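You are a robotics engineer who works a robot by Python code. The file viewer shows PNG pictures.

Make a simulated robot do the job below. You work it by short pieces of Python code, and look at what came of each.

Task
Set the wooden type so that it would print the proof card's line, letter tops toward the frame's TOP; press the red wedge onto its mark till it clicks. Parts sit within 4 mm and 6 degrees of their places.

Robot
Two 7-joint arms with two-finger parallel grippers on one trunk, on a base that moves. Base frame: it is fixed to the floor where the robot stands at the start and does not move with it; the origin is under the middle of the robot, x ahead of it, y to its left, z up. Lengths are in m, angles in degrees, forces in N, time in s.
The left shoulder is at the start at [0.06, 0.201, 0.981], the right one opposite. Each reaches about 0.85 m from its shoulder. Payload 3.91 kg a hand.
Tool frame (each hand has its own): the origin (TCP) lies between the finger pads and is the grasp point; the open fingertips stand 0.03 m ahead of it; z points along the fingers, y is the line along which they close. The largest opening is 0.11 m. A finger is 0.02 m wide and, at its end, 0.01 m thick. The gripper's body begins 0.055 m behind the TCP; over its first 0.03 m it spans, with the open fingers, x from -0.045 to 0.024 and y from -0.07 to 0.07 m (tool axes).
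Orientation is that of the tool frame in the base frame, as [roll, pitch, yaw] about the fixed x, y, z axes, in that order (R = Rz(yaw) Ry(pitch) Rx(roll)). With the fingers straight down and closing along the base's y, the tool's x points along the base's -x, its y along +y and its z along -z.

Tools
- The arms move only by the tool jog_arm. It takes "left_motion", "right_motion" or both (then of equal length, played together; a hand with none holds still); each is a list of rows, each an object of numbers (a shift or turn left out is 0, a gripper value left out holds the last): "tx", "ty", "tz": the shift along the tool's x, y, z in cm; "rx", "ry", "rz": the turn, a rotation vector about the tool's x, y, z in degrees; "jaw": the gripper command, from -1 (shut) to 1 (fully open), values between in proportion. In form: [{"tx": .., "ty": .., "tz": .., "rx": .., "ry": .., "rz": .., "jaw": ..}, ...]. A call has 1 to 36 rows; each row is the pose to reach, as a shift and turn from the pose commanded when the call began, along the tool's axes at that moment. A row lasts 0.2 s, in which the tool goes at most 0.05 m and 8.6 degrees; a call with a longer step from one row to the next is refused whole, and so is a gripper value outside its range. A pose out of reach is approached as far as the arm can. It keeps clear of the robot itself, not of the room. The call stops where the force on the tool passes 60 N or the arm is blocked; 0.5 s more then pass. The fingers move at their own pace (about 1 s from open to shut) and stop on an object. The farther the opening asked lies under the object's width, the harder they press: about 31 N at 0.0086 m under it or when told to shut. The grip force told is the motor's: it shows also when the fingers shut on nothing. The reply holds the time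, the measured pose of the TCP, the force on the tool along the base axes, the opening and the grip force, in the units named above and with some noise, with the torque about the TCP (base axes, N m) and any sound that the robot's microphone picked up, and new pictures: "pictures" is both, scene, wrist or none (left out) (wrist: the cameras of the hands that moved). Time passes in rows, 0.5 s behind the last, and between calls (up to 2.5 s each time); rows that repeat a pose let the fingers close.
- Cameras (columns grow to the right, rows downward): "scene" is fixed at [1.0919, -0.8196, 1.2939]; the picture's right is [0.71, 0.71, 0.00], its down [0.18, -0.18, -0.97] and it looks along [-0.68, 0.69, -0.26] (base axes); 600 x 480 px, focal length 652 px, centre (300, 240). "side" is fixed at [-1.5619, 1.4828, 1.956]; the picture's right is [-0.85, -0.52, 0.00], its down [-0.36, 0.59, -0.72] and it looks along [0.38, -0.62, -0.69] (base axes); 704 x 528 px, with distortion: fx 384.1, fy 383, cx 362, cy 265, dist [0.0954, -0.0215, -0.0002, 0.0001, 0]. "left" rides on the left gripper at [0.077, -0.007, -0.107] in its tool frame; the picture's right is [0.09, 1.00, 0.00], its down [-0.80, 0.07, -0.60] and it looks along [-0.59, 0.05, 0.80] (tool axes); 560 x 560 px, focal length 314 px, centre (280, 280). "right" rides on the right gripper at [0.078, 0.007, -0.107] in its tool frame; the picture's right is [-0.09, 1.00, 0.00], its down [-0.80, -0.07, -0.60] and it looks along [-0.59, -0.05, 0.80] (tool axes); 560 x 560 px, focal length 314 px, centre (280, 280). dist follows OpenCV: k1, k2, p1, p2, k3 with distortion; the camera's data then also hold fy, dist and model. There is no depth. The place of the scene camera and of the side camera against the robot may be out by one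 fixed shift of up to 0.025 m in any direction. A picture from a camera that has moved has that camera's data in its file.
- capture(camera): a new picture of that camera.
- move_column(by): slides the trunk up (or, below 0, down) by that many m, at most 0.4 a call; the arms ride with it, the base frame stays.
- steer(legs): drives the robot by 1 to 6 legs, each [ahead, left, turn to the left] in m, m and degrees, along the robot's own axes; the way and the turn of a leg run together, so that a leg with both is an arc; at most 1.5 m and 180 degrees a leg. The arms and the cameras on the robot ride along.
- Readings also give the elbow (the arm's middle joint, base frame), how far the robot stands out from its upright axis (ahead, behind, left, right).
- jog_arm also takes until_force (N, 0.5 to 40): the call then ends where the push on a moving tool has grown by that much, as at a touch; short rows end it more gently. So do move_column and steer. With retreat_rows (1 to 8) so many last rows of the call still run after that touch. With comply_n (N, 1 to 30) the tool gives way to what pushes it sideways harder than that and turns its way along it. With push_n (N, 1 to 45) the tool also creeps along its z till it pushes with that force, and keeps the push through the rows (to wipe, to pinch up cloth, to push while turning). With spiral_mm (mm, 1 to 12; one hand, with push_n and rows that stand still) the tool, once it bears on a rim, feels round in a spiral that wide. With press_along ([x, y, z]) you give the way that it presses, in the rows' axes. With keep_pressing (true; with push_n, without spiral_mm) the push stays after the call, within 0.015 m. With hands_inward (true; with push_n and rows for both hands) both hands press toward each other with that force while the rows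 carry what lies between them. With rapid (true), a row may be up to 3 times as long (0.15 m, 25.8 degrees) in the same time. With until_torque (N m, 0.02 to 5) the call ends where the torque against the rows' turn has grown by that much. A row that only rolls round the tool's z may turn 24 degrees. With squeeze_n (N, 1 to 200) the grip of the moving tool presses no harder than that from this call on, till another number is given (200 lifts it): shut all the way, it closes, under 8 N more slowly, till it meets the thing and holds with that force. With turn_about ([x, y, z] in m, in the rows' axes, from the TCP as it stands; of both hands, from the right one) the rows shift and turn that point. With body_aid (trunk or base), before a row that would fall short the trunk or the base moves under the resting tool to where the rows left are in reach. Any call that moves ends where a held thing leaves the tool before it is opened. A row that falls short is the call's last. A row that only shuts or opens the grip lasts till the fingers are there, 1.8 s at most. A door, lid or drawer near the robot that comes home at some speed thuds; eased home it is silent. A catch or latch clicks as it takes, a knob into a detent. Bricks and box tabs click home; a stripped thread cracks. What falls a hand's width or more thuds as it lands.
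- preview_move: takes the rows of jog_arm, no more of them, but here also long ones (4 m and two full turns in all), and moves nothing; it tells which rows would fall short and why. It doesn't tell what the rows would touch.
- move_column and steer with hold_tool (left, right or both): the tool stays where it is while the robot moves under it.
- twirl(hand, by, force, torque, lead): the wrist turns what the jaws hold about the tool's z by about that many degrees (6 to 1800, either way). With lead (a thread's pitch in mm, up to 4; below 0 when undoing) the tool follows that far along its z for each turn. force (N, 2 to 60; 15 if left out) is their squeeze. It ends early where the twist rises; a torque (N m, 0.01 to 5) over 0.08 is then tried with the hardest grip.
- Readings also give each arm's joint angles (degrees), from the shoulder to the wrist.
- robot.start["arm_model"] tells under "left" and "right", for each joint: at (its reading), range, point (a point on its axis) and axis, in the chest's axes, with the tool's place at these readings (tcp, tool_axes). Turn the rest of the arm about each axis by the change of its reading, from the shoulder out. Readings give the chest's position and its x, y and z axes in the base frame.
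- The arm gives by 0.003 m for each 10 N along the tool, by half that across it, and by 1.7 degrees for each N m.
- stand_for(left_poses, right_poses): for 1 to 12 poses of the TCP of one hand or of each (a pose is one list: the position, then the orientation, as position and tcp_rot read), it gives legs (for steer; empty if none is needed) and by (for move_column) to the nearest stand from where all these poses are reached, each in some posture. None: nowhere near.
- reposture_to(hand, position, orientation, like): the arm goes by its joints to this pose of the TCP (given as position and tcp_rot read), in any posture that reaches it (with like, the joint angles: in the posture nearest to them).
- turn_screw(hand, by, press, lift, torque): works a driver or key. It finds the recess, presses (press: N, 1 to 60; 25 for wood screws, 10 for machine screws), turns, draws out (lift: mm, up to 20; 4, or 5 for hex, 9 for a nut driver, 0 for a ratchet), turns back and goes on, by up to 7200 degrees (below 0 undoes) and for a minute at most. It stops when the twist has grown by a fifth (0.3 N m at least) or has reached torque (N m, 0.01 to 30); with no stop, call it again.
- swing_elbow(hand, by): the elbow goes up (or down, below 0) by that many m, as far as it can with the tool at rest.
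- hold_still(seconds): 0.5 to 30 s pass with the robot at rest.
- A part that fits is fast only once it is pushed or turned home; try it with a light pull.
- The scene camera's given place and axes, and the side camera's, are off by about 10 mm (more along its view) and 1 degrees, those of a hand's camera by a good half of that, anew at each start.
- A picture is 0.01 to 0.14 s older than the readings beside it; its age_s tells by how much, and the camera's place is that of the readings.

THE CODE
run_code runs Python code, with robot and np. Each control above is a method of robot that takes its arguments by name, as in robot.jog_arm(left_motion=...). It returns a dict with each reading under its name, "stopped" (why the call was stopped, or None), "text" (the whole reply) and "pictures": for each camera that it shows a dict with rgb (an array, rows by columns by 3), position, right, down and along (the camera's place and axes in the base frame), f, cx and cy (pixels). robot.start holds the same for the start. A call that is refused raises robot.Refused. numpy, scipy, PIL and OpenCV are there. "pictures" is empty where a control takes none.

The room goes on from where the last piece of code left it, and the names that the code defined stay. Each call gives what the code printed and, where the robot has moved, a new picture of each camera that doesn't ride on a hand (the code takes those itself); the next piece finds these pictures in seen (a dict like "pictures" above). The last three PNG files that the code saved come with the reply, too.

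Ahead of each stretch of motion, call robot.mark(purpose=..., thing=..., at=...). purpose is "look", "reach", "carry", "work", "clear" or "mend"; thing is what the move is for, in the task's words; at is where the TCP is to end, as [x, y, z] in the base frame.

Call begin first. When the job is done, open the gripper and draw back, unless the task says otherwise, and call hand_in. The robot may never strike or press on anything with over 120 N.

Request:
begin()

```text
The code runs in /workdir/runs/start0.
t: 0.0
left_position: [0.2979, 0.332, 1.1567]
left_tcp_rot: [-179.9, -0.1, -180.0]
left_force: [-0.1, 0.0, 0.2]
left_wrist_torque: [-0.02, 0.01, -0.02]
left_grip_width: 0.1103
left_grip_force: 0.1
left_joint angles: [40.3, -14.1, 30.9, 88.2, -12.7, 100.1, -12.6]
left_elbow: [-0.0031, 0.2645, 1.3051]
right_position: [0.3075, 0.0242, 1.0937]
right_tcp_rot: [-180.0, -0.1, -180.0]
right_force: [-0.9, 0.0, -0.1]
right_wrist_torque: [-0.02, -0.02, -0.03]
right_grip_width: 0.11
right_grip_force: 0.0
right_joint angles: [-49.0, 18.7, 4.4, 89.8, -13.2, 88.0, 55.7]
right_elbow: [0.1279, -0.2357, 1.3101]
trunk travel left (down, up): [-0.425, 0.165]
robot x, y, heading: [-0.0041, -0.0028, 0.2]
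stands out: [0.36, 0.287, 0.402, 0.303]
chest position: [0.001, 0.0013, 0.9819]
chest axes: [[1.0, 0.0, -0.0009], [0.0, 1.0, -0.0006], [0.0009, 0.0006, 1.0]]
at 0 s; pictures: scene, side
```

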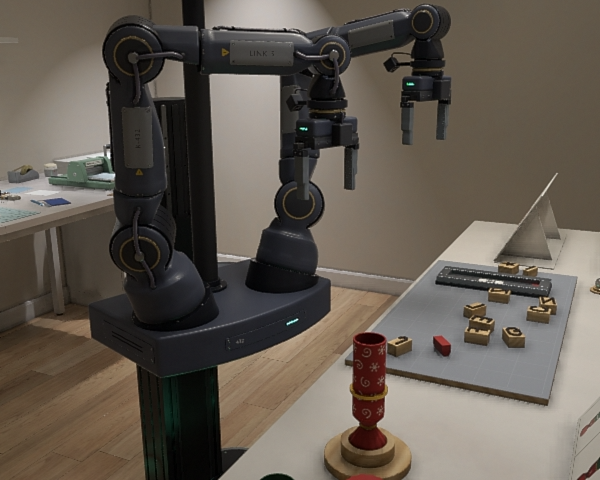

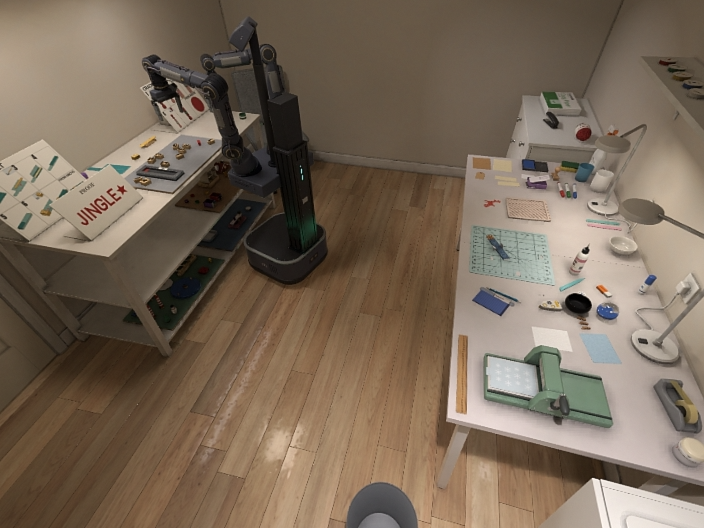

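```python
from PIL import Image
import cv2, json
def save(p,name,scale=1,crop=None):
    im=Image.fromarray(p['rgb'] if isinstance(p,dict) else p)
    if crop: im=im.crop(crop)
    if scale!=1: im=im.resize((int(im.width*scale),int(im.height*scale)),Image.LANCZOS)
    im.save(name)
print(robot.start.keys())
P={}
for c in ['left','right','scene','side']:
    r=robot.capture(camera=c)
    P[c]=r['pictures'][c]
    print(c,{k:v for k,v in P[c].items() if k!='rgb'})
save(P['left'],'l.png',2);save(P['right'],'r.png',2)
save(P['scene'],'s.png',4,(340,220,600,420))
print(robot.start['arm_model'])
```

```text
dict_keys(['stopped', 'text', 't', 'left_position', 'left_tcp_rot', 'left_force', 'left_wrist_torque', 'left_grip_width', 'left_grip_force', 'left_joint angles', 'left_elbow', 'right_position', 'right_tcp_rot', 'right_force', 'right_wrist_torque', 'right_grip_width', 'right_grip_force', 'right_joint angles', 'right_elbow', 'trunk travel left (down, up)', 'robot x, y, heading', 'stands out', 'chest position', 'chest axes', 'pictures', 'arm_model'])
left {'position': array([0.2199, 0.3246, 1.2635]), 'right': array([-0.0894,  0.996 , -0.0017]), 'down': array([0.8013, 0.0729, 0.5938]), 'along': array([ 0.5916,  0.0517, -0.8046]), 'f': 314.3, 'cx': 280.0, 'cy': 280.0, 'age_s': 0.114}
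right {'position': array([0.2301, 0.031 , 1.2006]), 'right': array([ 8.93e-02,  9.96e-01, -8.00e-04]), 'down': array([ 0.8015, -0.0713,  0.5938]), 'along': array([ 0.5914, -0.0538, -0.8046]), 'f': 314.3, 'cx': 280.0, 'cy': 280.0, 'age_s': 0.103}
scene {'position': array([ 1.0919, -0.8196,  1.2939]), 'right': array([0.709 , 0.7052, 0.    ]), 'down': array([ 0.1798, -0.1808, -0.9669]), 'along': array([-0.6819,  0.6856, -0.255 ]), 'f': 652.3, 'cx': 300.0, 'cy': 240.0, 'age_s': 0.104}
side {'position': array([-1.5619,  1.4828,  1.956 ]), 'right': array([-0.8512, -0.5249,  0.    ]), 'down': array([-0.3627,  0.5881, -0.7229]), 'along': array([ 0.3794, -0.6153, -0.691 ]), 'f': 384.1, 'cx': 362.0, 'cy': 265.0, 'fy': 383.0, 'dist': array([ 0.0954, -0.0215, -0.0002,  0.0001,  0.    ]), 'model': 'radial', 'age_s': 0.133}
{'left': {'at': [40.33, -14.1, 30.91, 88.23, -12.75, 100.12, -12.64], 'range': [[-129.0, 129.0], [-84.0, 118.0], [-147.0, 147.0], [2.0, 152.0], [-164.0, 164.0], [-115.0, 115.0], [-172.0, 172.0]], 'point': [[0.0593, 0.1457, -0.1508], [0.0591, 0.2008, 0.0004], [0.0402, 0.2194, 0.0983], [-0.0039, 0.2629, 0.3266], [0.092, 0.2844, 0.3442], [0.2957, 0.3301, 0.3817], [0.2958, 0.3301, 0.3117]], 'axis': [[-0.0008, 0.3423, 0.9396], [-0.6469, 0.7163, -0.2615], [0.1866, -0.1839, -0.9651], [-0.1753, 0.9603, -0.2168], [-0.9605, -0.2152, -0.1767], [-0.2187, 0.9758, 0.0004], [-0.0008, -0.0006, 1.0]], 'slides': [False, False, False, False, False, False, False], 'tcp': [0.2959, 0.3302, 0.1767], 'tool_axes': [[-1.0, 0.0, -0.0008], [0.0, 1.0, 0.0006], [0.0008, 0.0006, -1.0]]}, 'right': {'at': [-49.0, 18.72, 4.38, 89.8, -13.21, 87.96, 55.73], 'range': [[-129.0, 129.0], [-84.0, 118.0], [-147.0, 147.0], [2.0, 152.0], [-164.0, 164.0], [-115.0, 115.0], [-172.0, 172.0]], 'point': [[0.0593,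 -0.1467, -0.151], [0.0591, -0.202, 0.0001], [0.0804, -0.2119, 0.0988], [0.13, -0.2351, 0.329], [0.1862, -0.1527, 0.3255], [0.3056, 0.0226, 0.3182], [0.3056, 0.0226, 0.2482]], 'axis': [[0.0008, 0.3435, -0.9392], [-0.7549, 0.6162, 0.2247], [0.2097, -0.0979, 0.9729], [-0.8001, 0.5547, 0.2283], [0.5628, 0.8259, -0.0345], [-0.8264, 0.5631, -0.0002], [0.0007, 0.0008, -1.0]], 'slides': [False, False, False, False, False, False, False], 'tcp': [0.3057, 0.0227, 0.1132], 'tool_axes': [[-1.0, 0.0, -0.0007], [0.0, 1.0, 0.0008], [0.0007, 0.0008, -1.0]]}}
at 0 s; pictures: l.png, r.png, s.png
```

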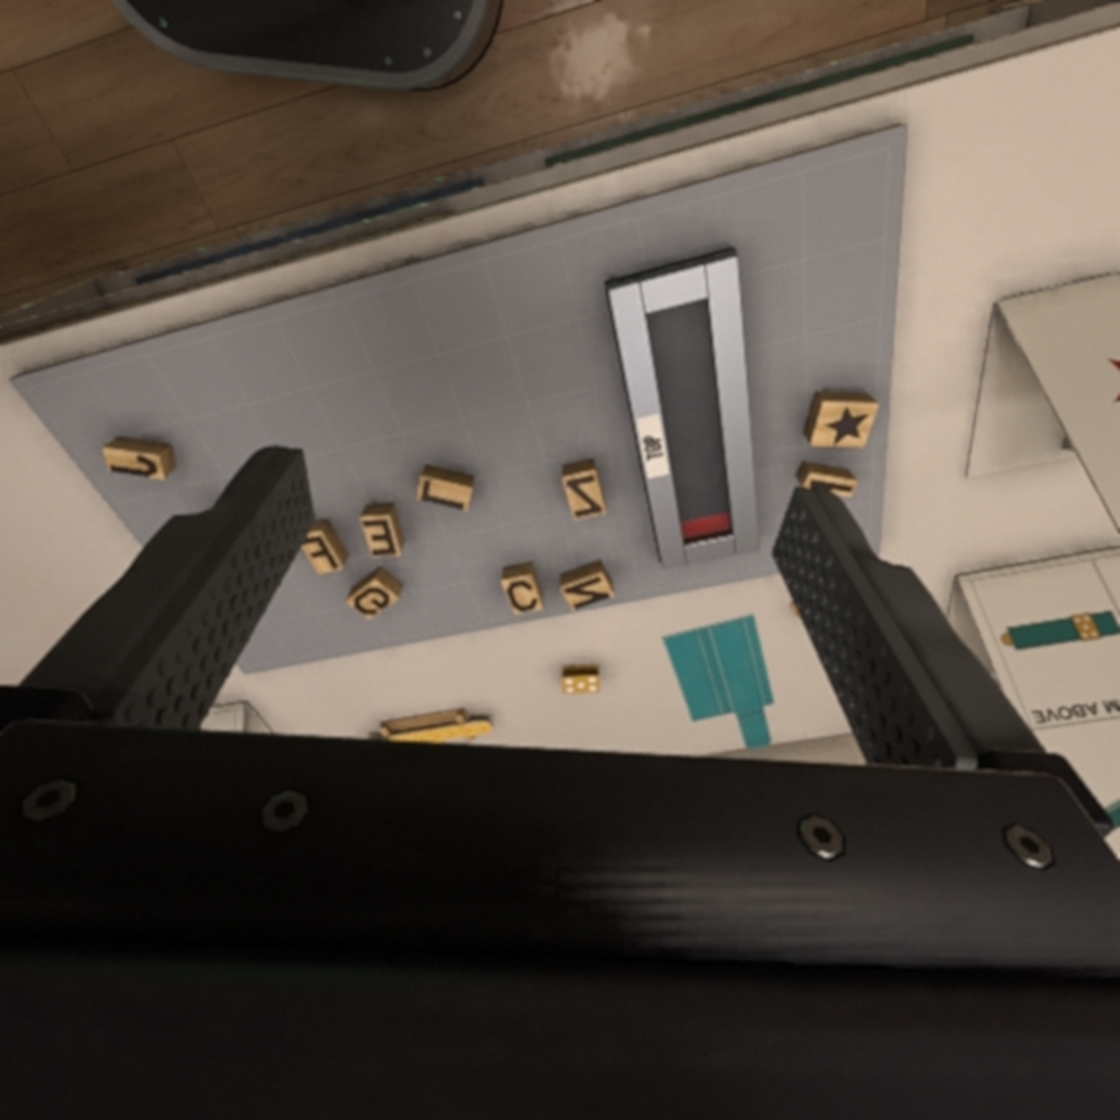

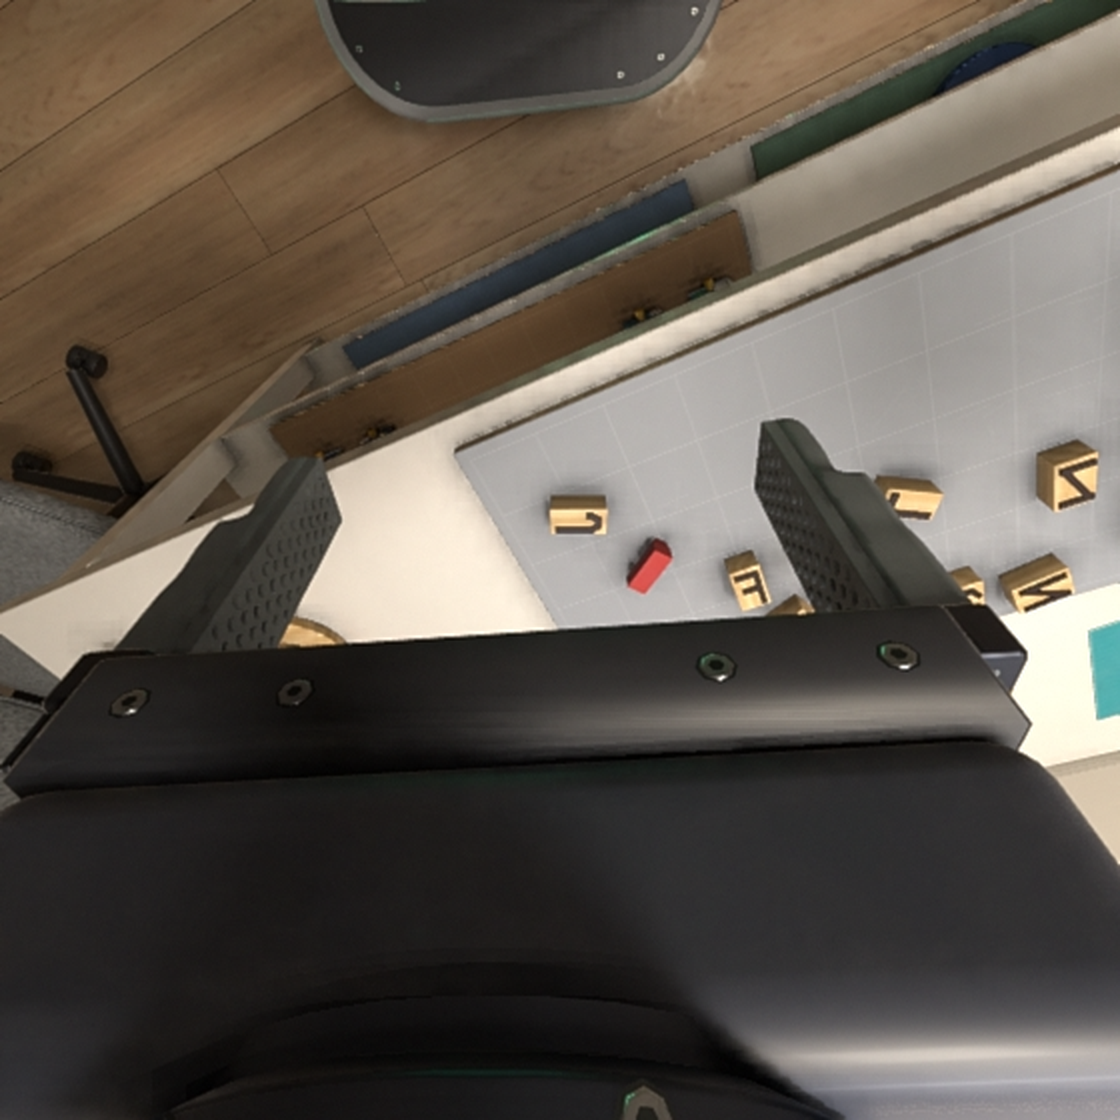

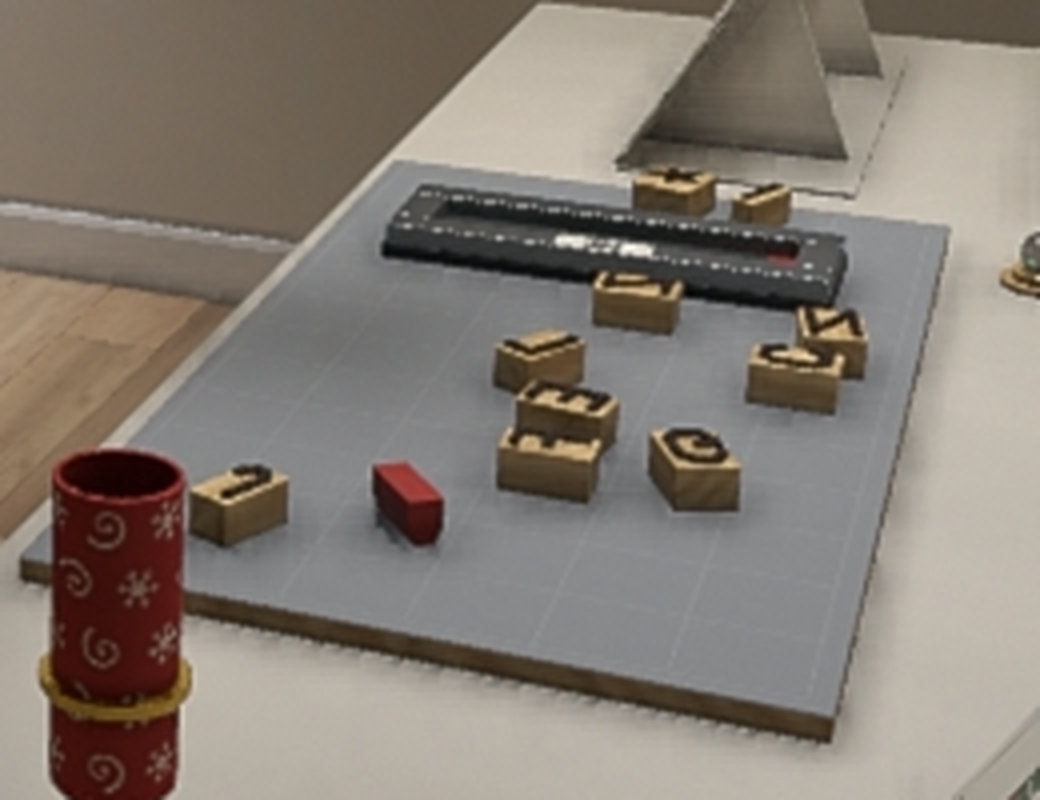

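```python
save(P['side'],'a.png',6,(0,120,200,260))
save(P['left'],'b.png',6,(280,110,460,320))
save(P['left'],'c.png',5,(40,200,320,330))
```

```text
at 0 s; pictures: a.png, b.png, c.png
```

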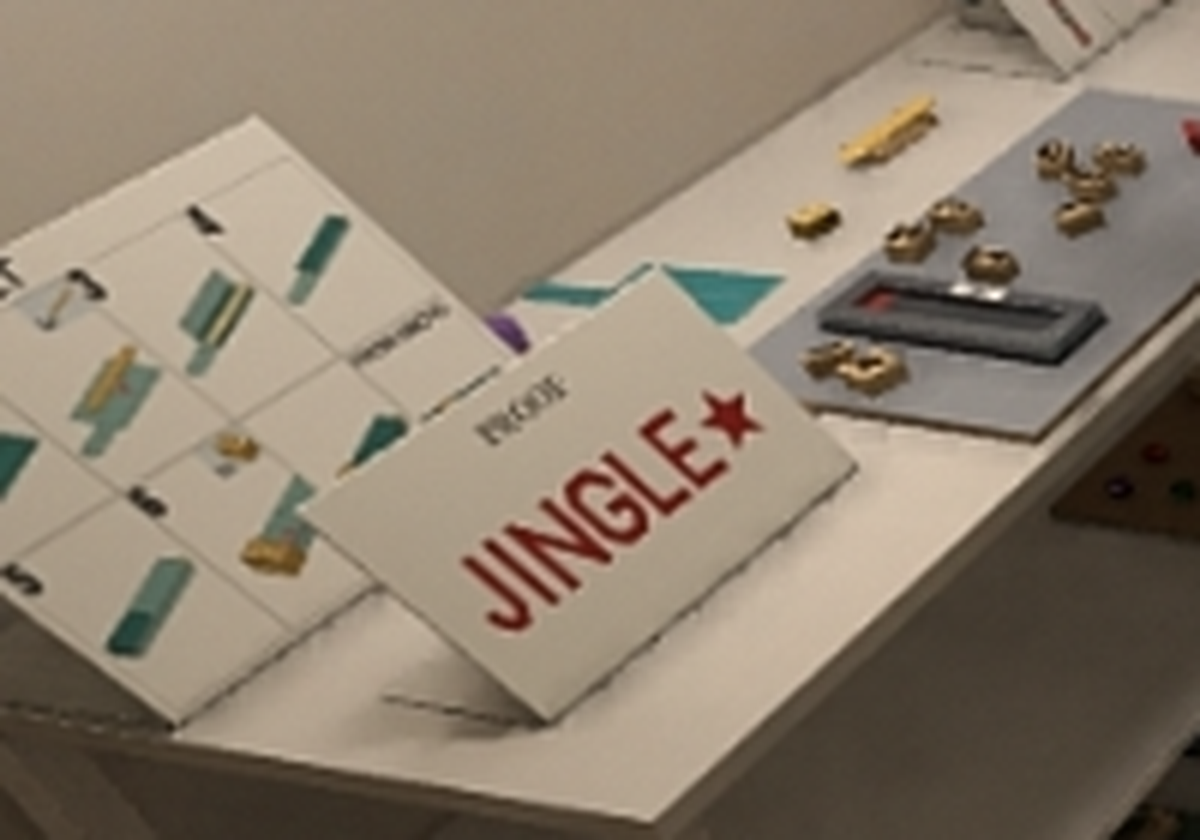

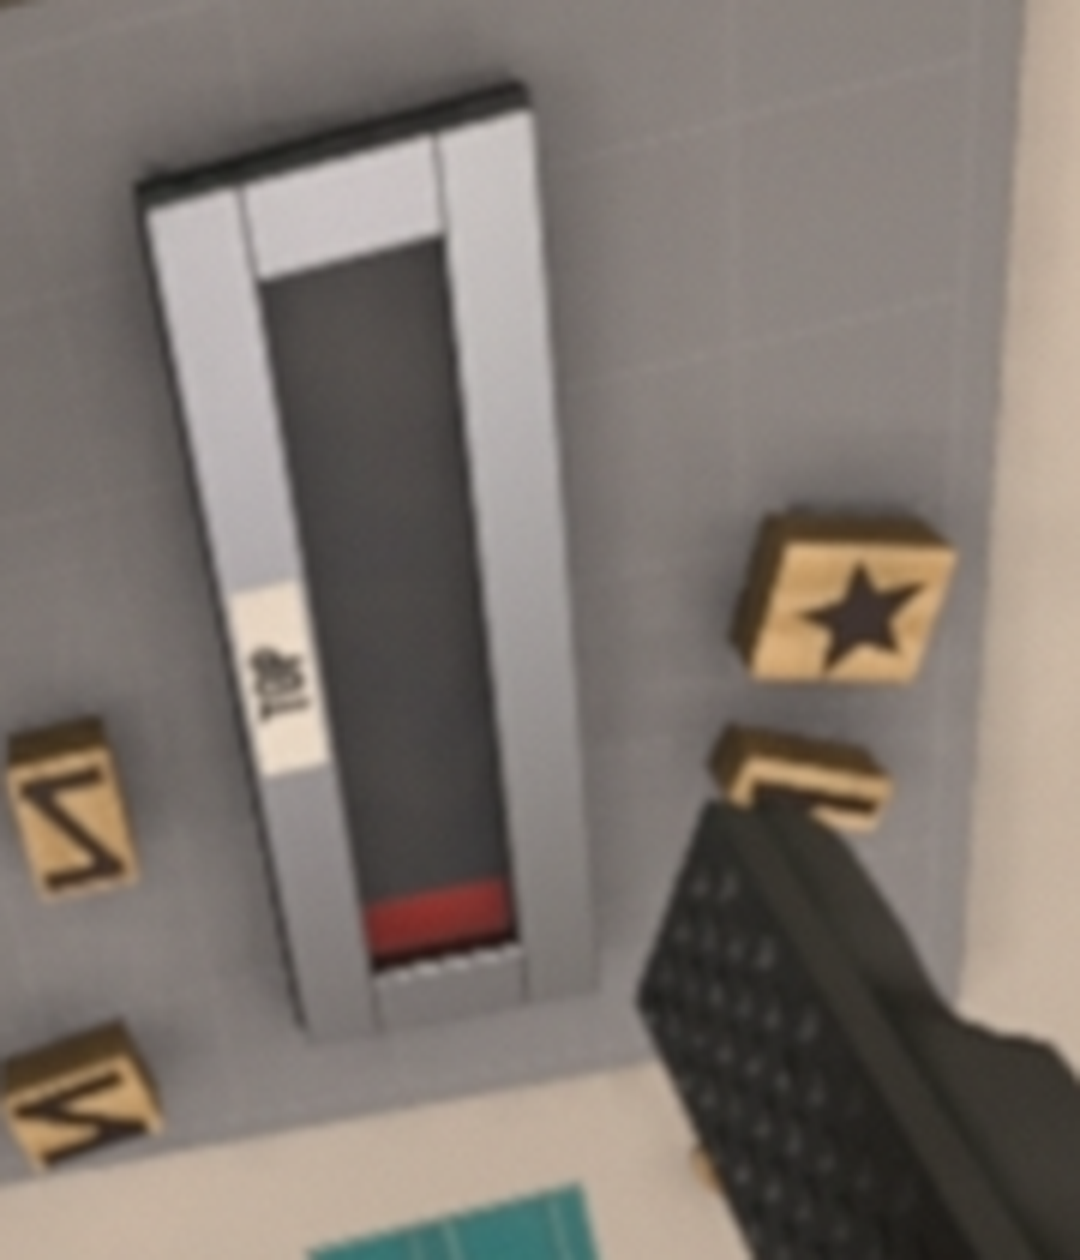

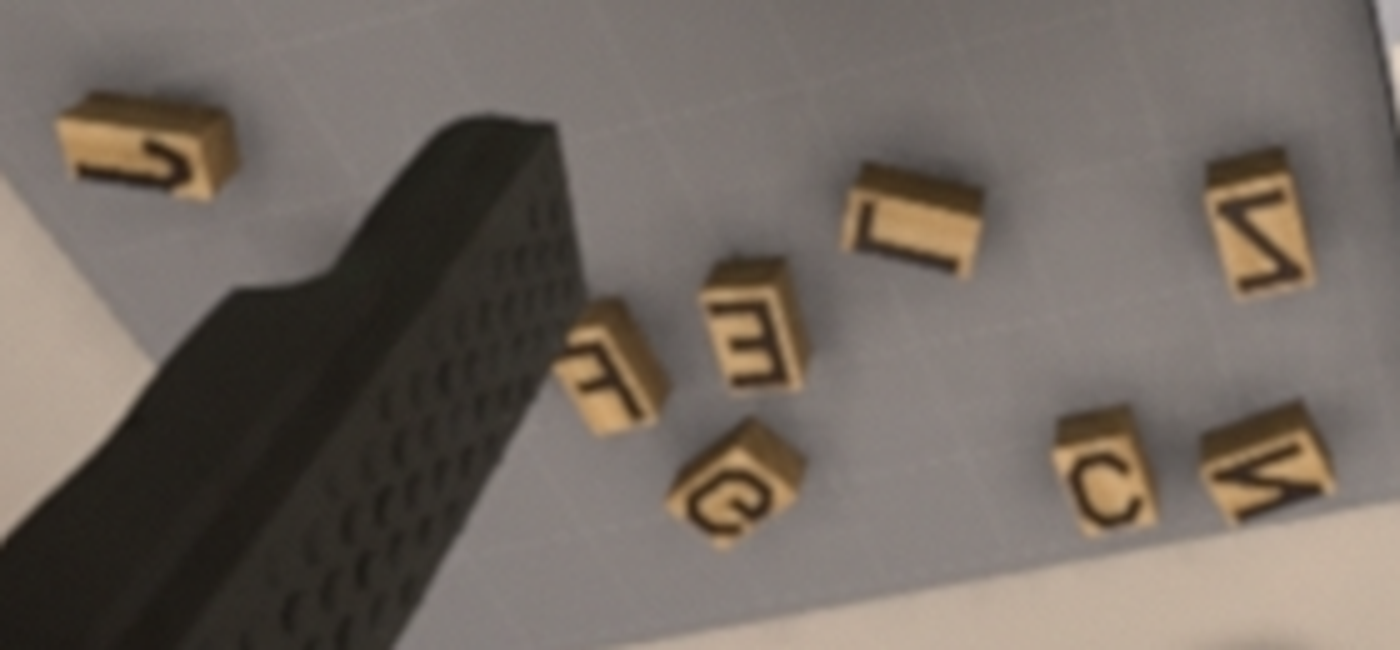

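```python
def avgcap(c,n=6):
    ps=[robot.capture(camera=c)['pictures'][c] for _ in range(n)]
    p=dict(ps[0])
    p['rgb']=np.mean([q['rgb'].astype(float) for q in ps],0).round().astype(np.uint8)
    for k in ['position','right','down','along']:
        p[k]=np.mean([q[k] for q in ps],0)
    return p
for c in ['left','right','scene']:
    P[c]=avgcap(c,8)
P0=dict(P)
def ray(p,u,v):
    d=p['right']*(u-p['cx'])/p['f']+p['down']*(v-p['cy'])/p['f']+p['along']
    return np.array(p['position']),d/np.linalg.norm(d)
def onz(p,u,v,z):
    o,d=ray(p,u,v); return o+d*(z-o[2])/d[2]
def proj(p,X):
    X=np.asarray(X,float)-p['position']
    a=X@p['along']
    return np.stack([p['cx']+p['f']*(X@p['right'])/a,p['cy']+p['f']*(X@p['down'])/a],-1)
def tri(*obs):
    A=np.zeros((3,3));b=np.zeros(3)
    for p,u,v in obs:
        o,d=ray(p,u,v);M=np.eye(3)-np.outer(d,d);A+=M;b+=M@o
    X=np.linalg.solve(A,b)
    return X,[np.round(proj(p,X)-[u,v],1) for p,u,v in obs]
def grid(p,name,crop,scale,step=10):
    im=Image.fromarray(p['rgb']).crop(crop); im=im.resize((im.width*scale,im.height*scale),Image.BICUBIC)
    a=np.array(im)
    for u in range((crop[0]//step+1)*step,crop[2],step):
        x=int((u-crop[0]+.5)*scale); cv2.line(a,(x,0),(x,8),(0,255,255),1); cv2.putText(a,str(u),(x-12,20),0,.4,(0,255,255),1)
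    for v in range((crop[1]//step+1)*step,crop[3],step):
        y=int((v-crop[1]+.5)*scale); cv2.line(a,(0,y),(8,y),(0,255,255),1); cv2.putText(a,str(v),(10,y+4),0,.4,(0,255,255),1)
    Image.fromarray(a).save(name)
print(tri((P['left'],6,189.5),(P['right'],227.5,225.5),(P['scene'],345,361)))
print(tri((P['left'],6,189.5),(P['right'],227.5,225.5)))
print(tri((P['left'],292,247),(P['right'],538,242)))
grid(P['right'],'a.png',(260,200,560,330),5)
```

```text
(array([ 0.42290888, -0.05461706,  0.81549938]), [array([4.6, 1.2]), array([2.8, 4.6]), array([-6.5, -0.3])])
(array([ 0.41738616, -0.05691517,  0.81844805]), [array([-0. , -1.9]), array([0.1, 2.1])])
(array([0.47729551, 0.36662206, 0.81972581]), [array([ 0. , -0.3]), array([-0.1,  0.4])])
at 0 s; pictures: a.png
```

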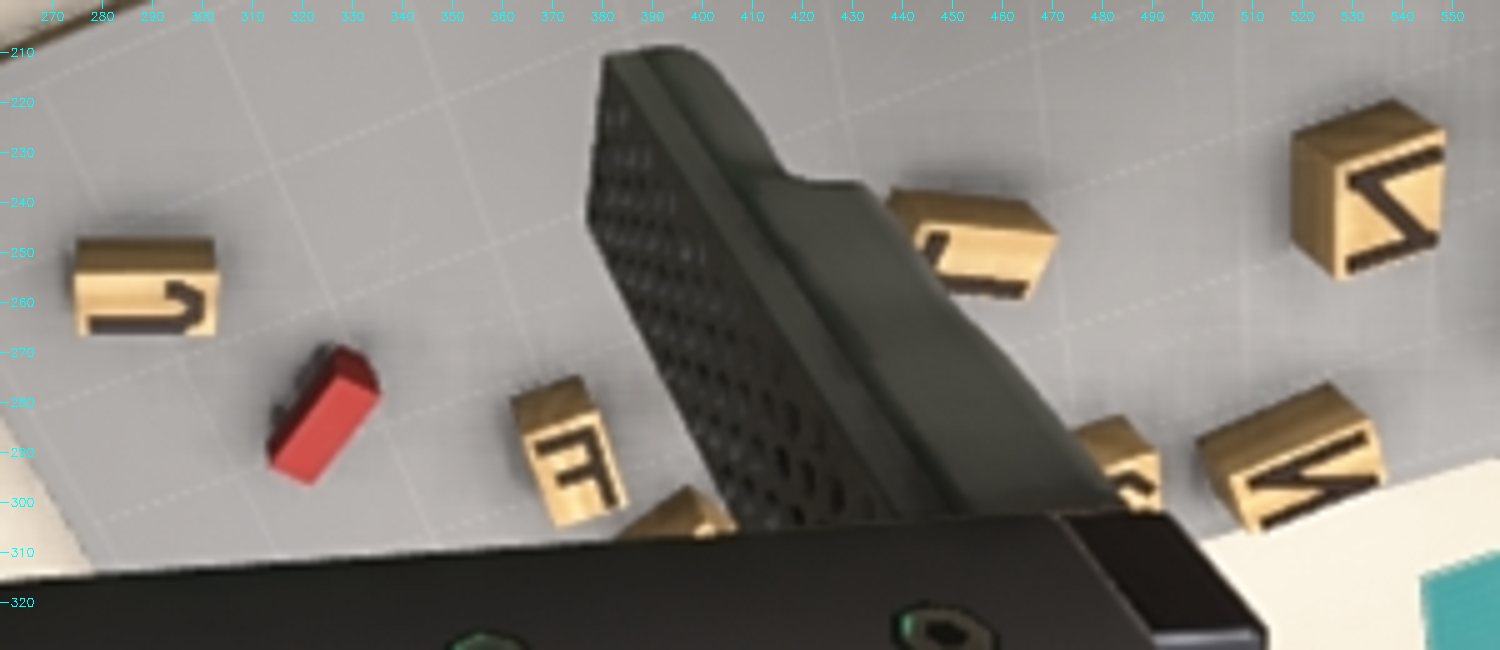

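```python
grid(P['left'],'a.png',(40,200,220,330),8)
grid(P['left'],'b.png',(200,200,340,330),9)
grid(P['left'],'c.png',(290,110,460,300),7)
```

```text
at 0 s; pictures: a.png, b.png, c.png
```

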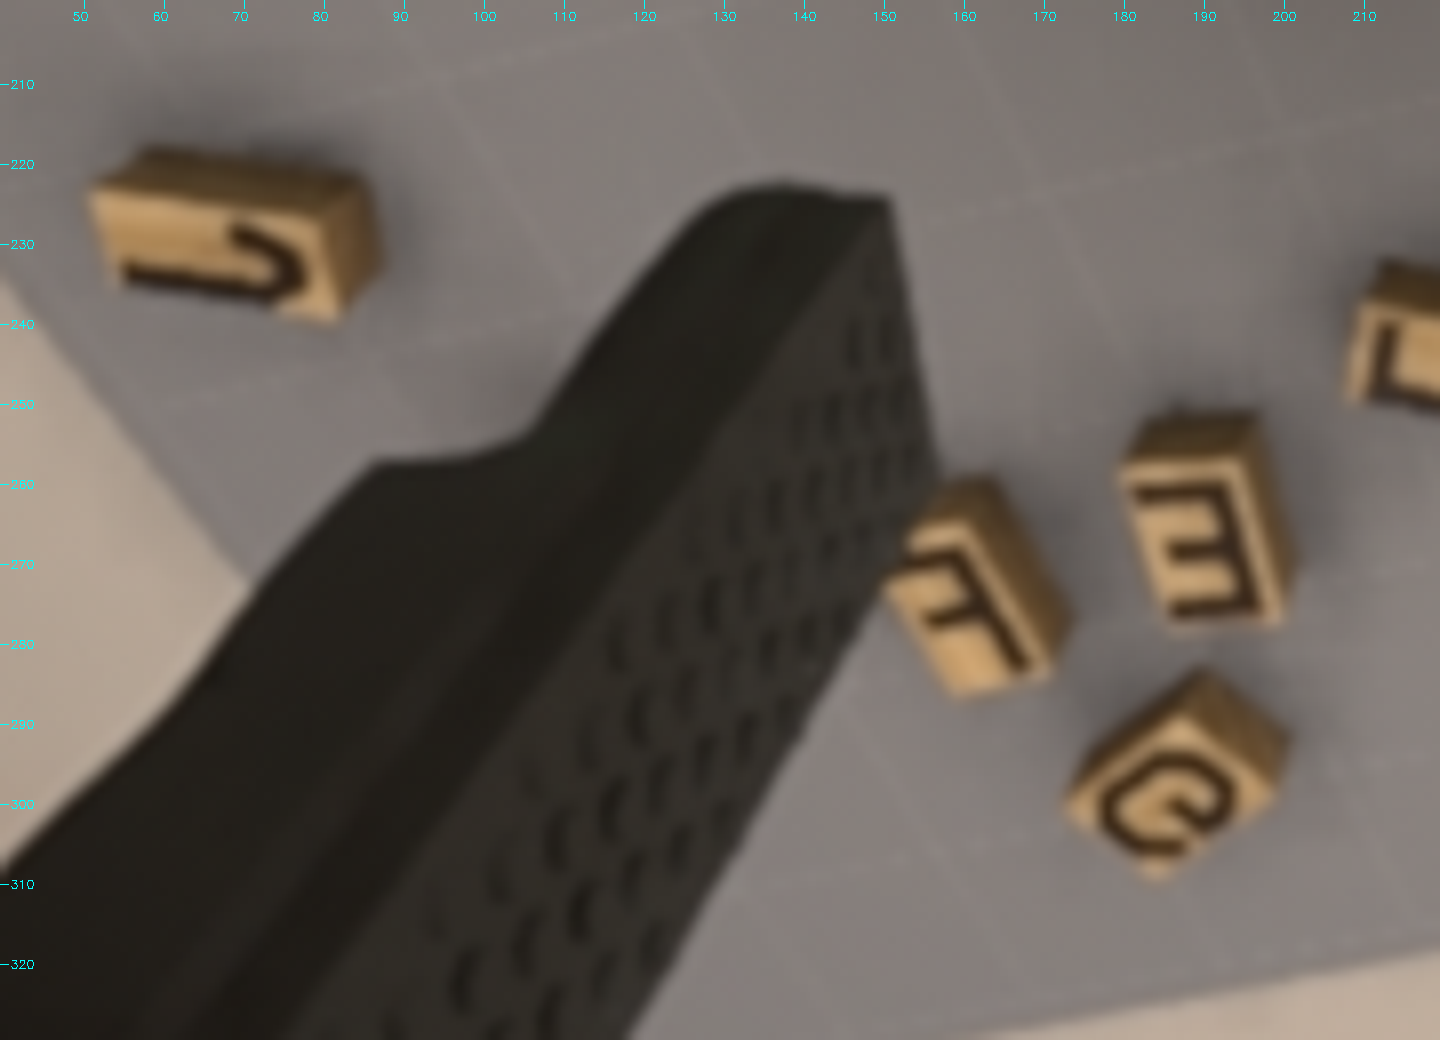

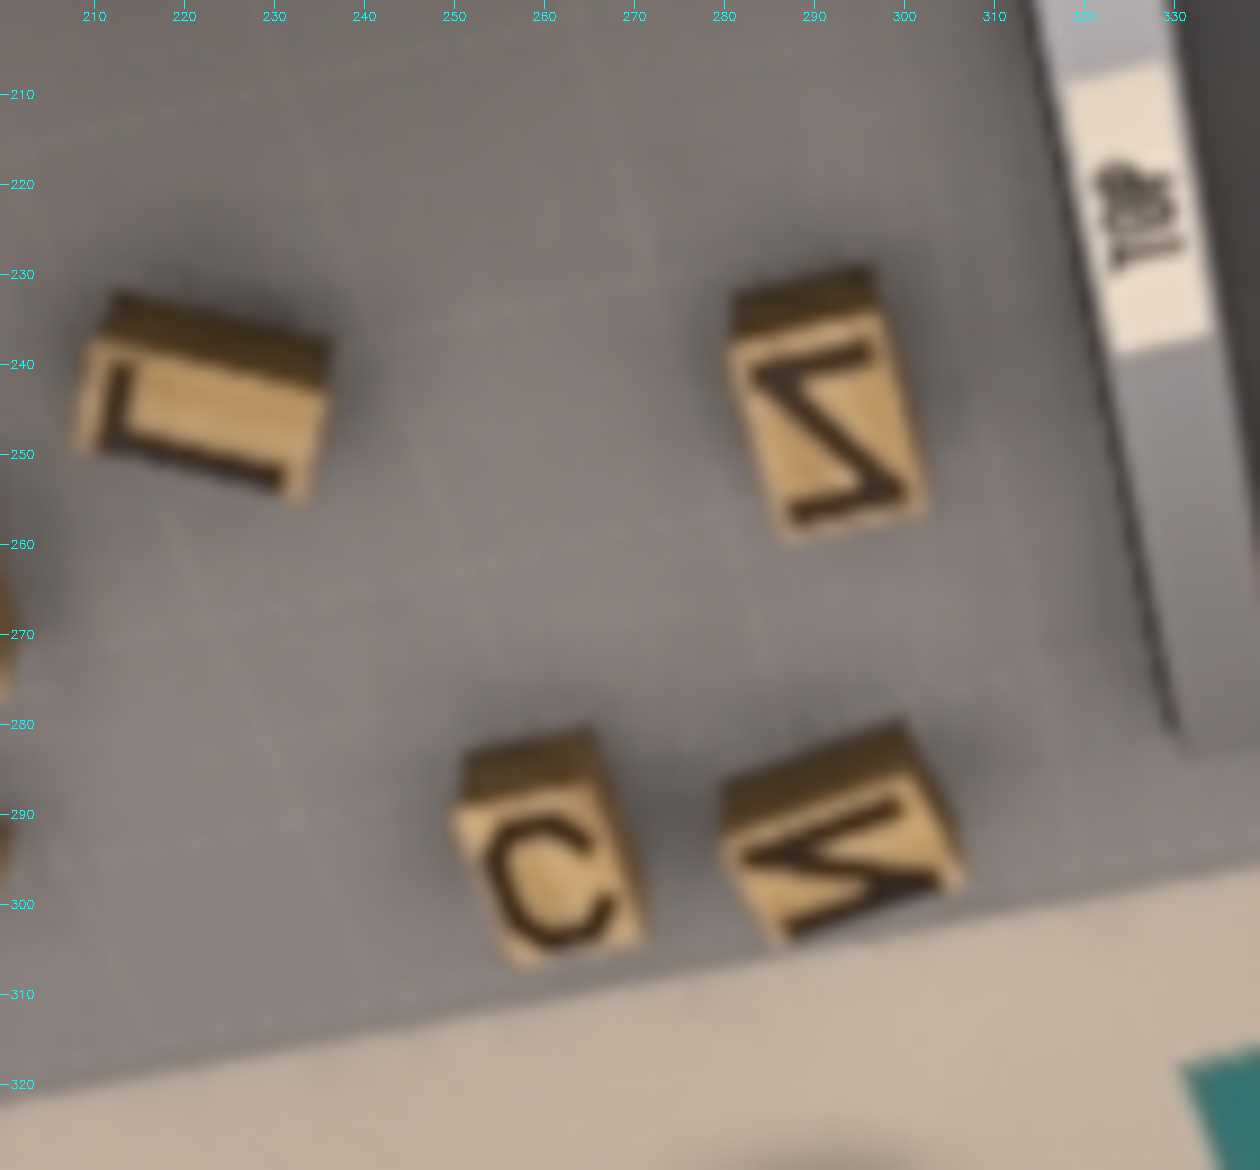

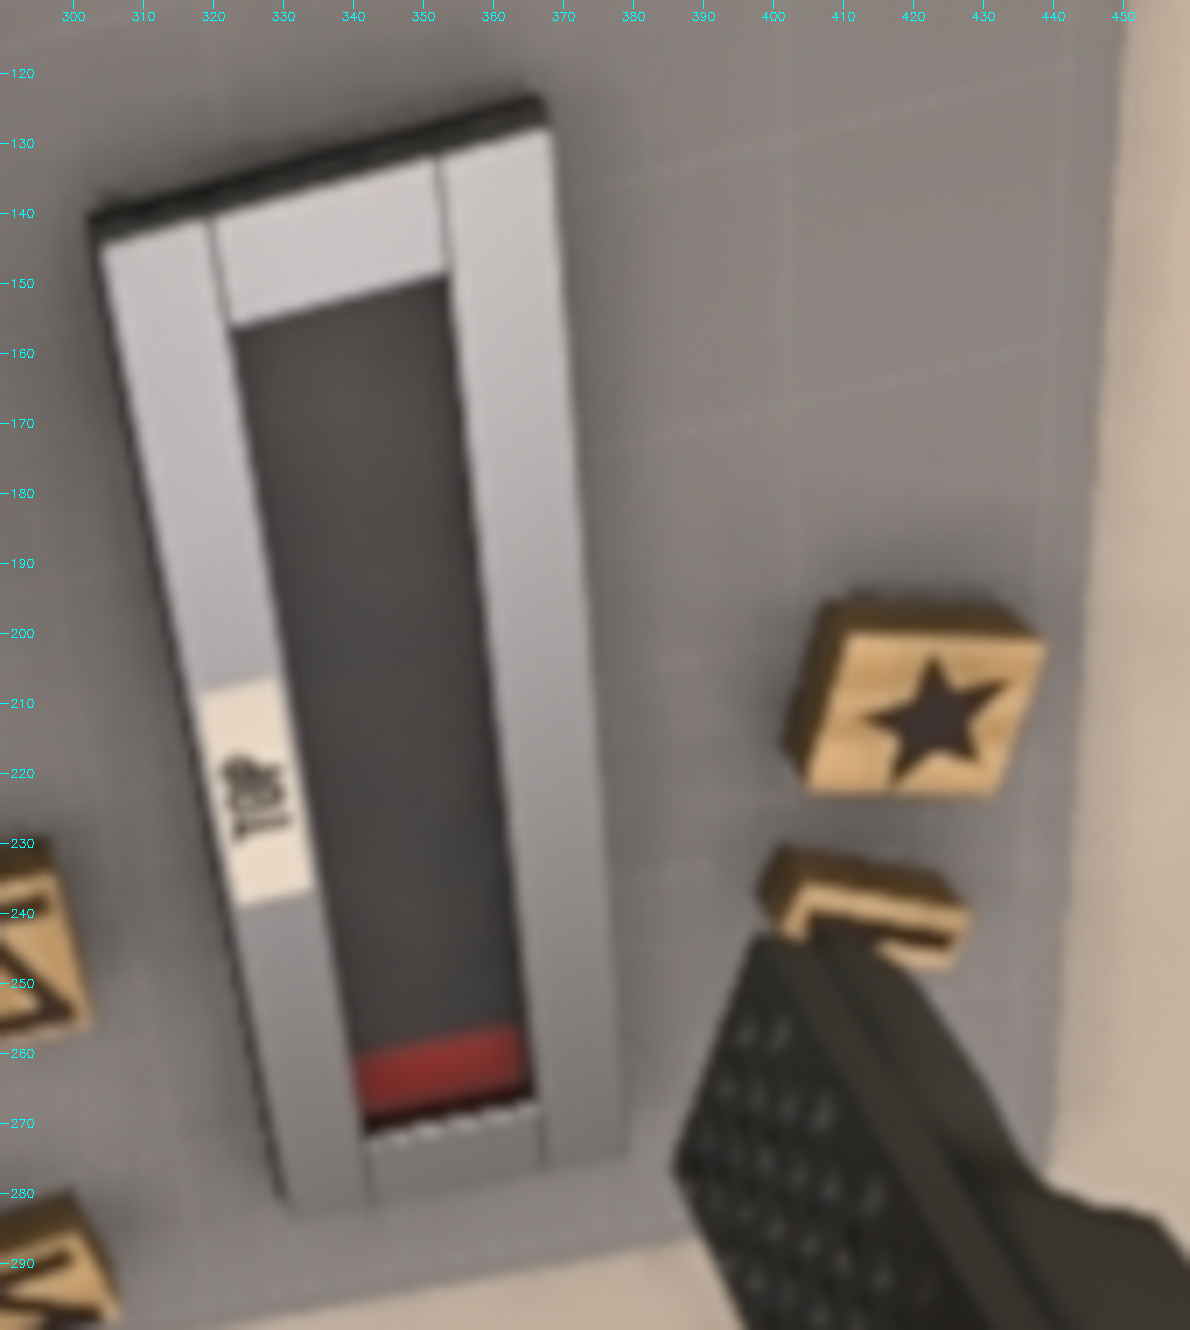

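```python
from scipy.spatial.transform import Rotation as Rot
S=robot.start
def Tpose(r,h):
    return np.array(r[h+'_position'],float),Rot.from_euler('xyz',r[h+'_tcp_rot'],degrees=True).as_matrix()
for h in ['left','right']:
    p,R=Tpose(S,h)
    print(h,'cam in tool',R.T@(P[h]['position']-p),[np.round(R.T@P[h][k],4) for k in ['right','down','along']])
    for sx in (1,-1):
        for sy in (-1,1):
            print(sx,sy,proj(P[h],p+R@np.array([.01*sx,.055*sy,.03])))
grid(P['right'],'a.png',(60,190,440,330),4)
grid(P['left'],'b.png',(60,200,500,400),3)
grid(P['scene'],'c.png',(340,250,590,410),6)
```

```text
left cam in tool [ 0.07818628 -0.00758615 -0.10665062] [array([8.94e-02, 9.96e-01, 1.00e-04]), array([-0.8003,  0.0719, -0.5953]), array([-0.593 ,  0.0531,  0.8035])]
1 -1 [166.58085621 215.75856842]
1 1 [395.14795732 234.38207152]
-1 -1 [171.48903776 252.05783231]
-1 1 [383.49467231 268.06420051]
right cam in tool [ 0.07758646  0.0068     -0.10676475] [array([-8.93e-02,  9.96e-01,  6.00e-04]), array([-0.8005, -0.0713, -0.5952]), array([-0.5928, -0.0538,  0.8036])]
1 -1 [166.35010583 233.05622724]
1 1 [395.44484557 214.44434752]
-1 -1 [177.90829618 266.89462589]
-1 1 [390.37429052 250.92624748]
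at 0 s; pictures: a.png, b.png, c.png
```

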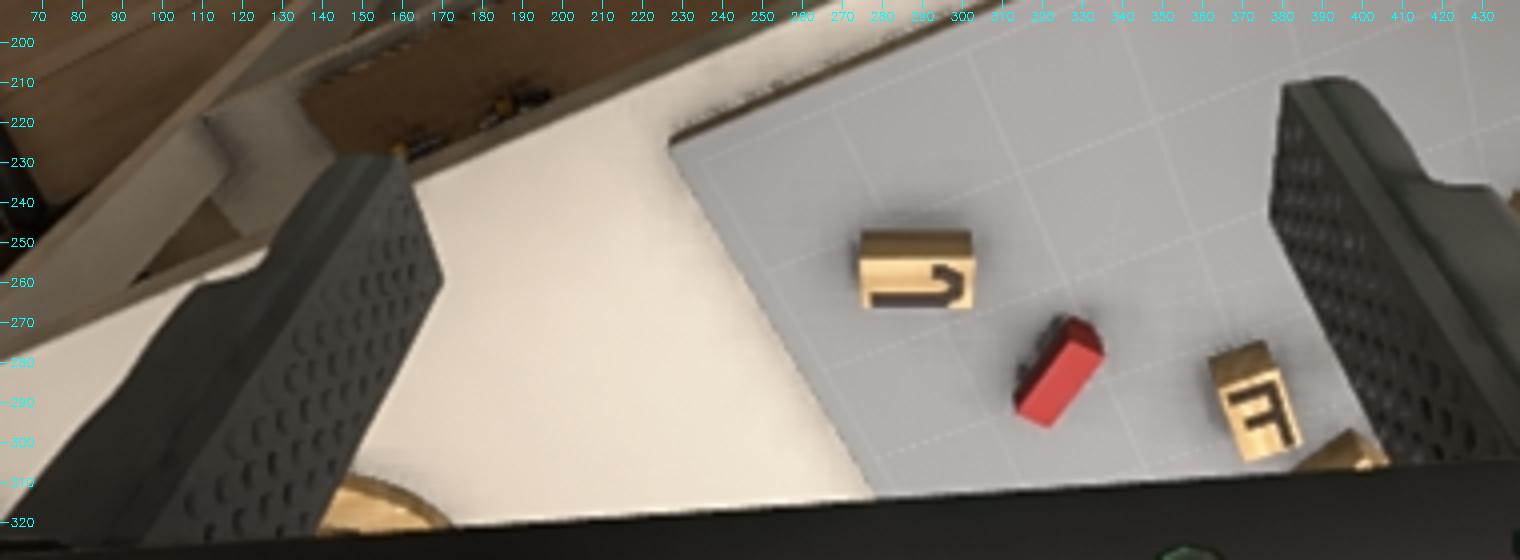

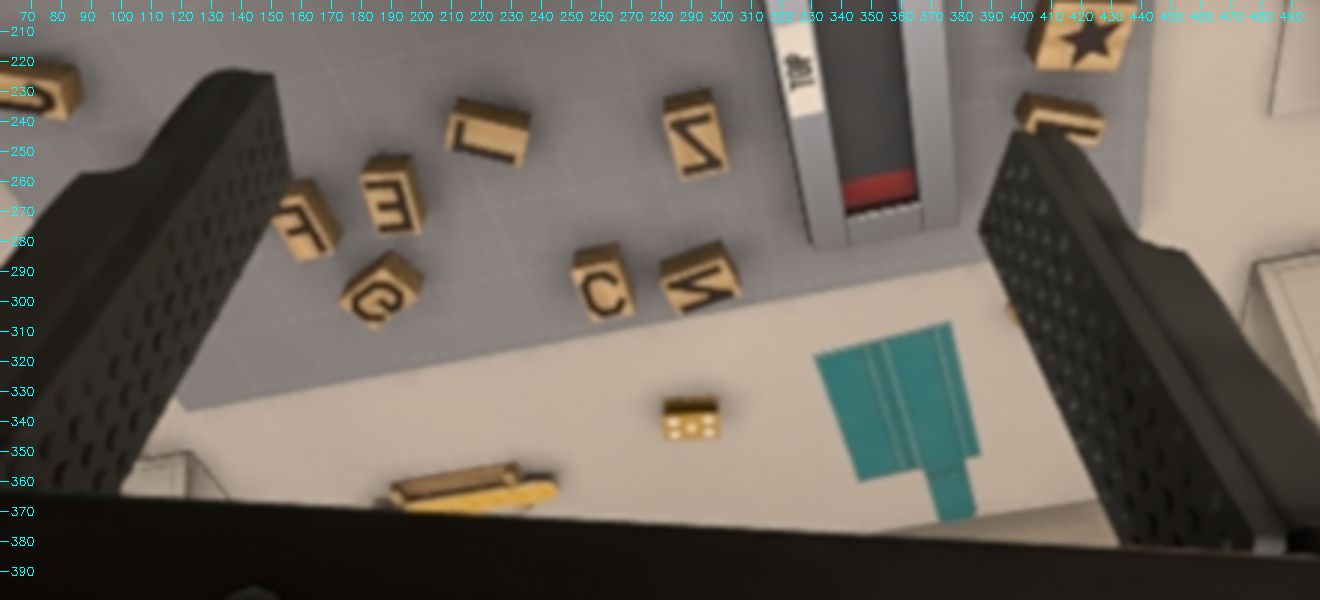

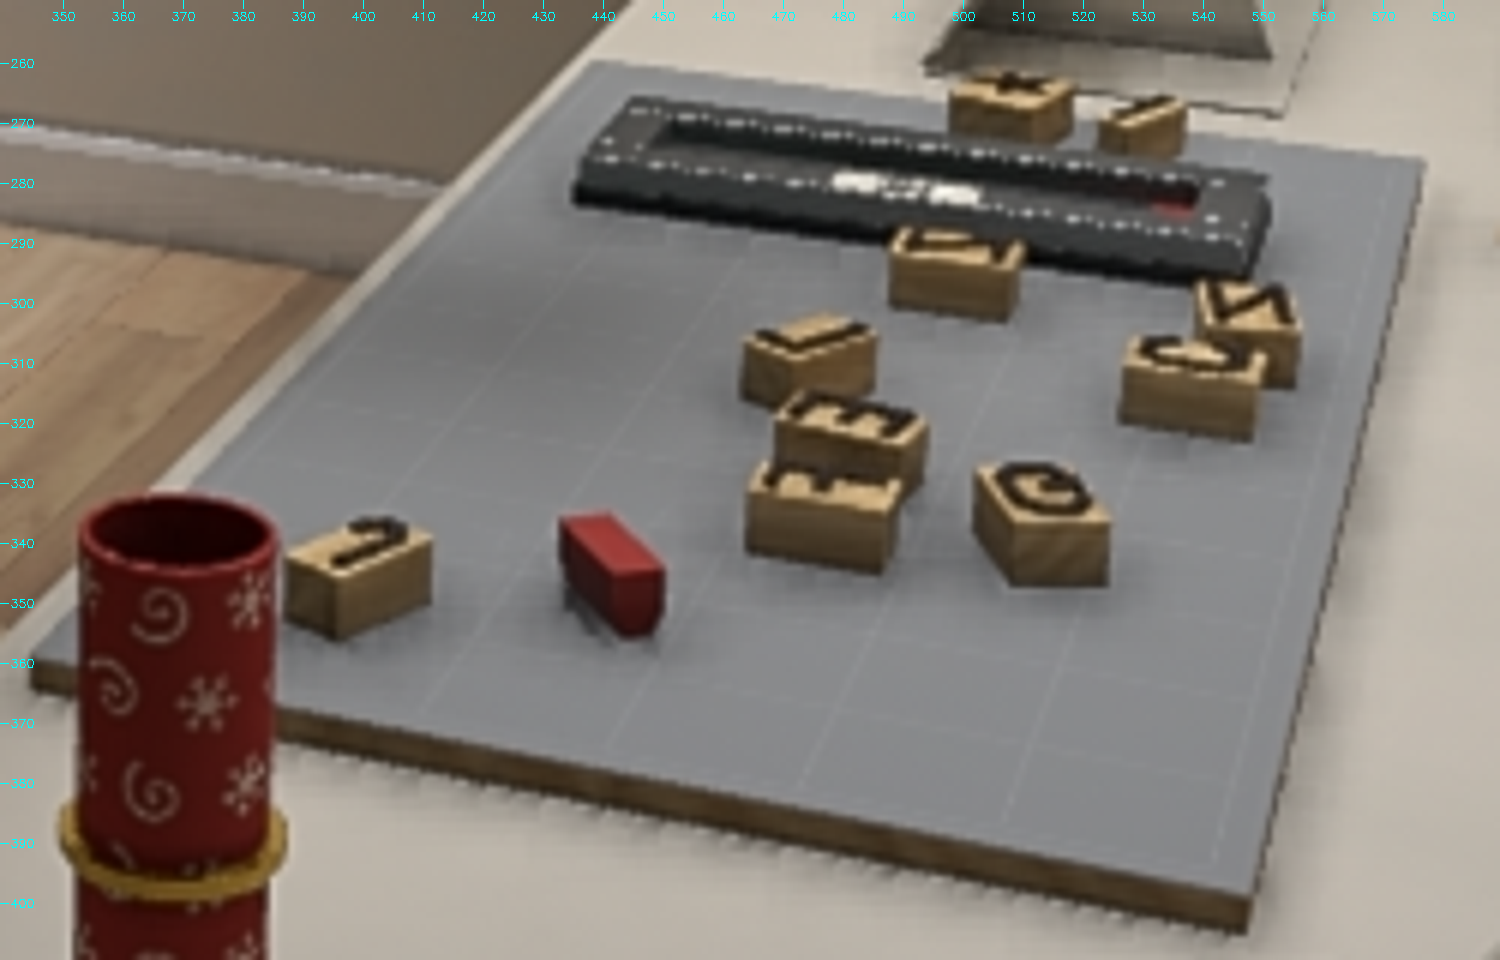

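```python
def tiles(items,name,half=14,scale=10,gain=1.0):
    out=[]
    for p,u,v in items:
        u=int(round(u));v=int(round(v))
        rgb=np.clip(p['rgb'].astype(float)*gain,0,255).astype(np.uint8)
        im=Image.fromarray(rgb).crop((u-half,v-half,u+half+1,v+half+1)).resize(((2*half+1)*scale,)*2,Image.BICUBIC)
        a=np.array(im)
        for k in range(-half,half+1):
            x=int((k+half+.5)*scale)
            if (u+k)%5==0:
                cv2.line(a,(x,0),(x,6),(0,255,255),1); cv2.putText(a,str(u+k),(x-12,18),0,.38,(0,255,255),1)
            if (v+k)%5==0:
                cv2.line(a,(0,x),(6,x),(0,255,255),1); cv2.putText(a,str(v+k),(8,x+4),0,.38,(0,255,255),1)
        for i in range(-half,half+1):
            for j in range(-half,half+1):
                if (u+i)%5==0 and (v+j)%5==0: cv2.circle(a,(int((i+half+.5)*scale),int((j+half+.5)*scale)),1,(0,255,255),-1)
        out.append(a)
    while len(out)%4: out.append(np.zeros_like(out[0]))
    Image.fromarray(np.vstack([np.hstack(out[i:i+4]) for i in range(0,len(out),4)])).save(name)
L,Rr=P['left'],P['right']
tiles([(L,150,224),(L,157,259),(L,397,243),(L,385,276),(Rr,160,229),(Rr,170,260),(Rr,380,211),(Rr,376,244)],'a.png',gain=1.6)
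tiles([(L,24,400),(L,142,405),(L,411,417),(L,514,423),(Rr,65,351),(Rr,148,346),(Rr,358,333),(Rr,449,327)],'b.png',gain=2)
tiles([(L,6,189),(L,452,62),(L,122,336),(L,368,128),(Rr,227,225),(P['scene'],345,360),(P['scene'],438,259),(P['scene'],577,276),(P['scene'],548,399)],'c.png')
```

```text
at 0 s; pictures: a.png, b.png, c.png
```

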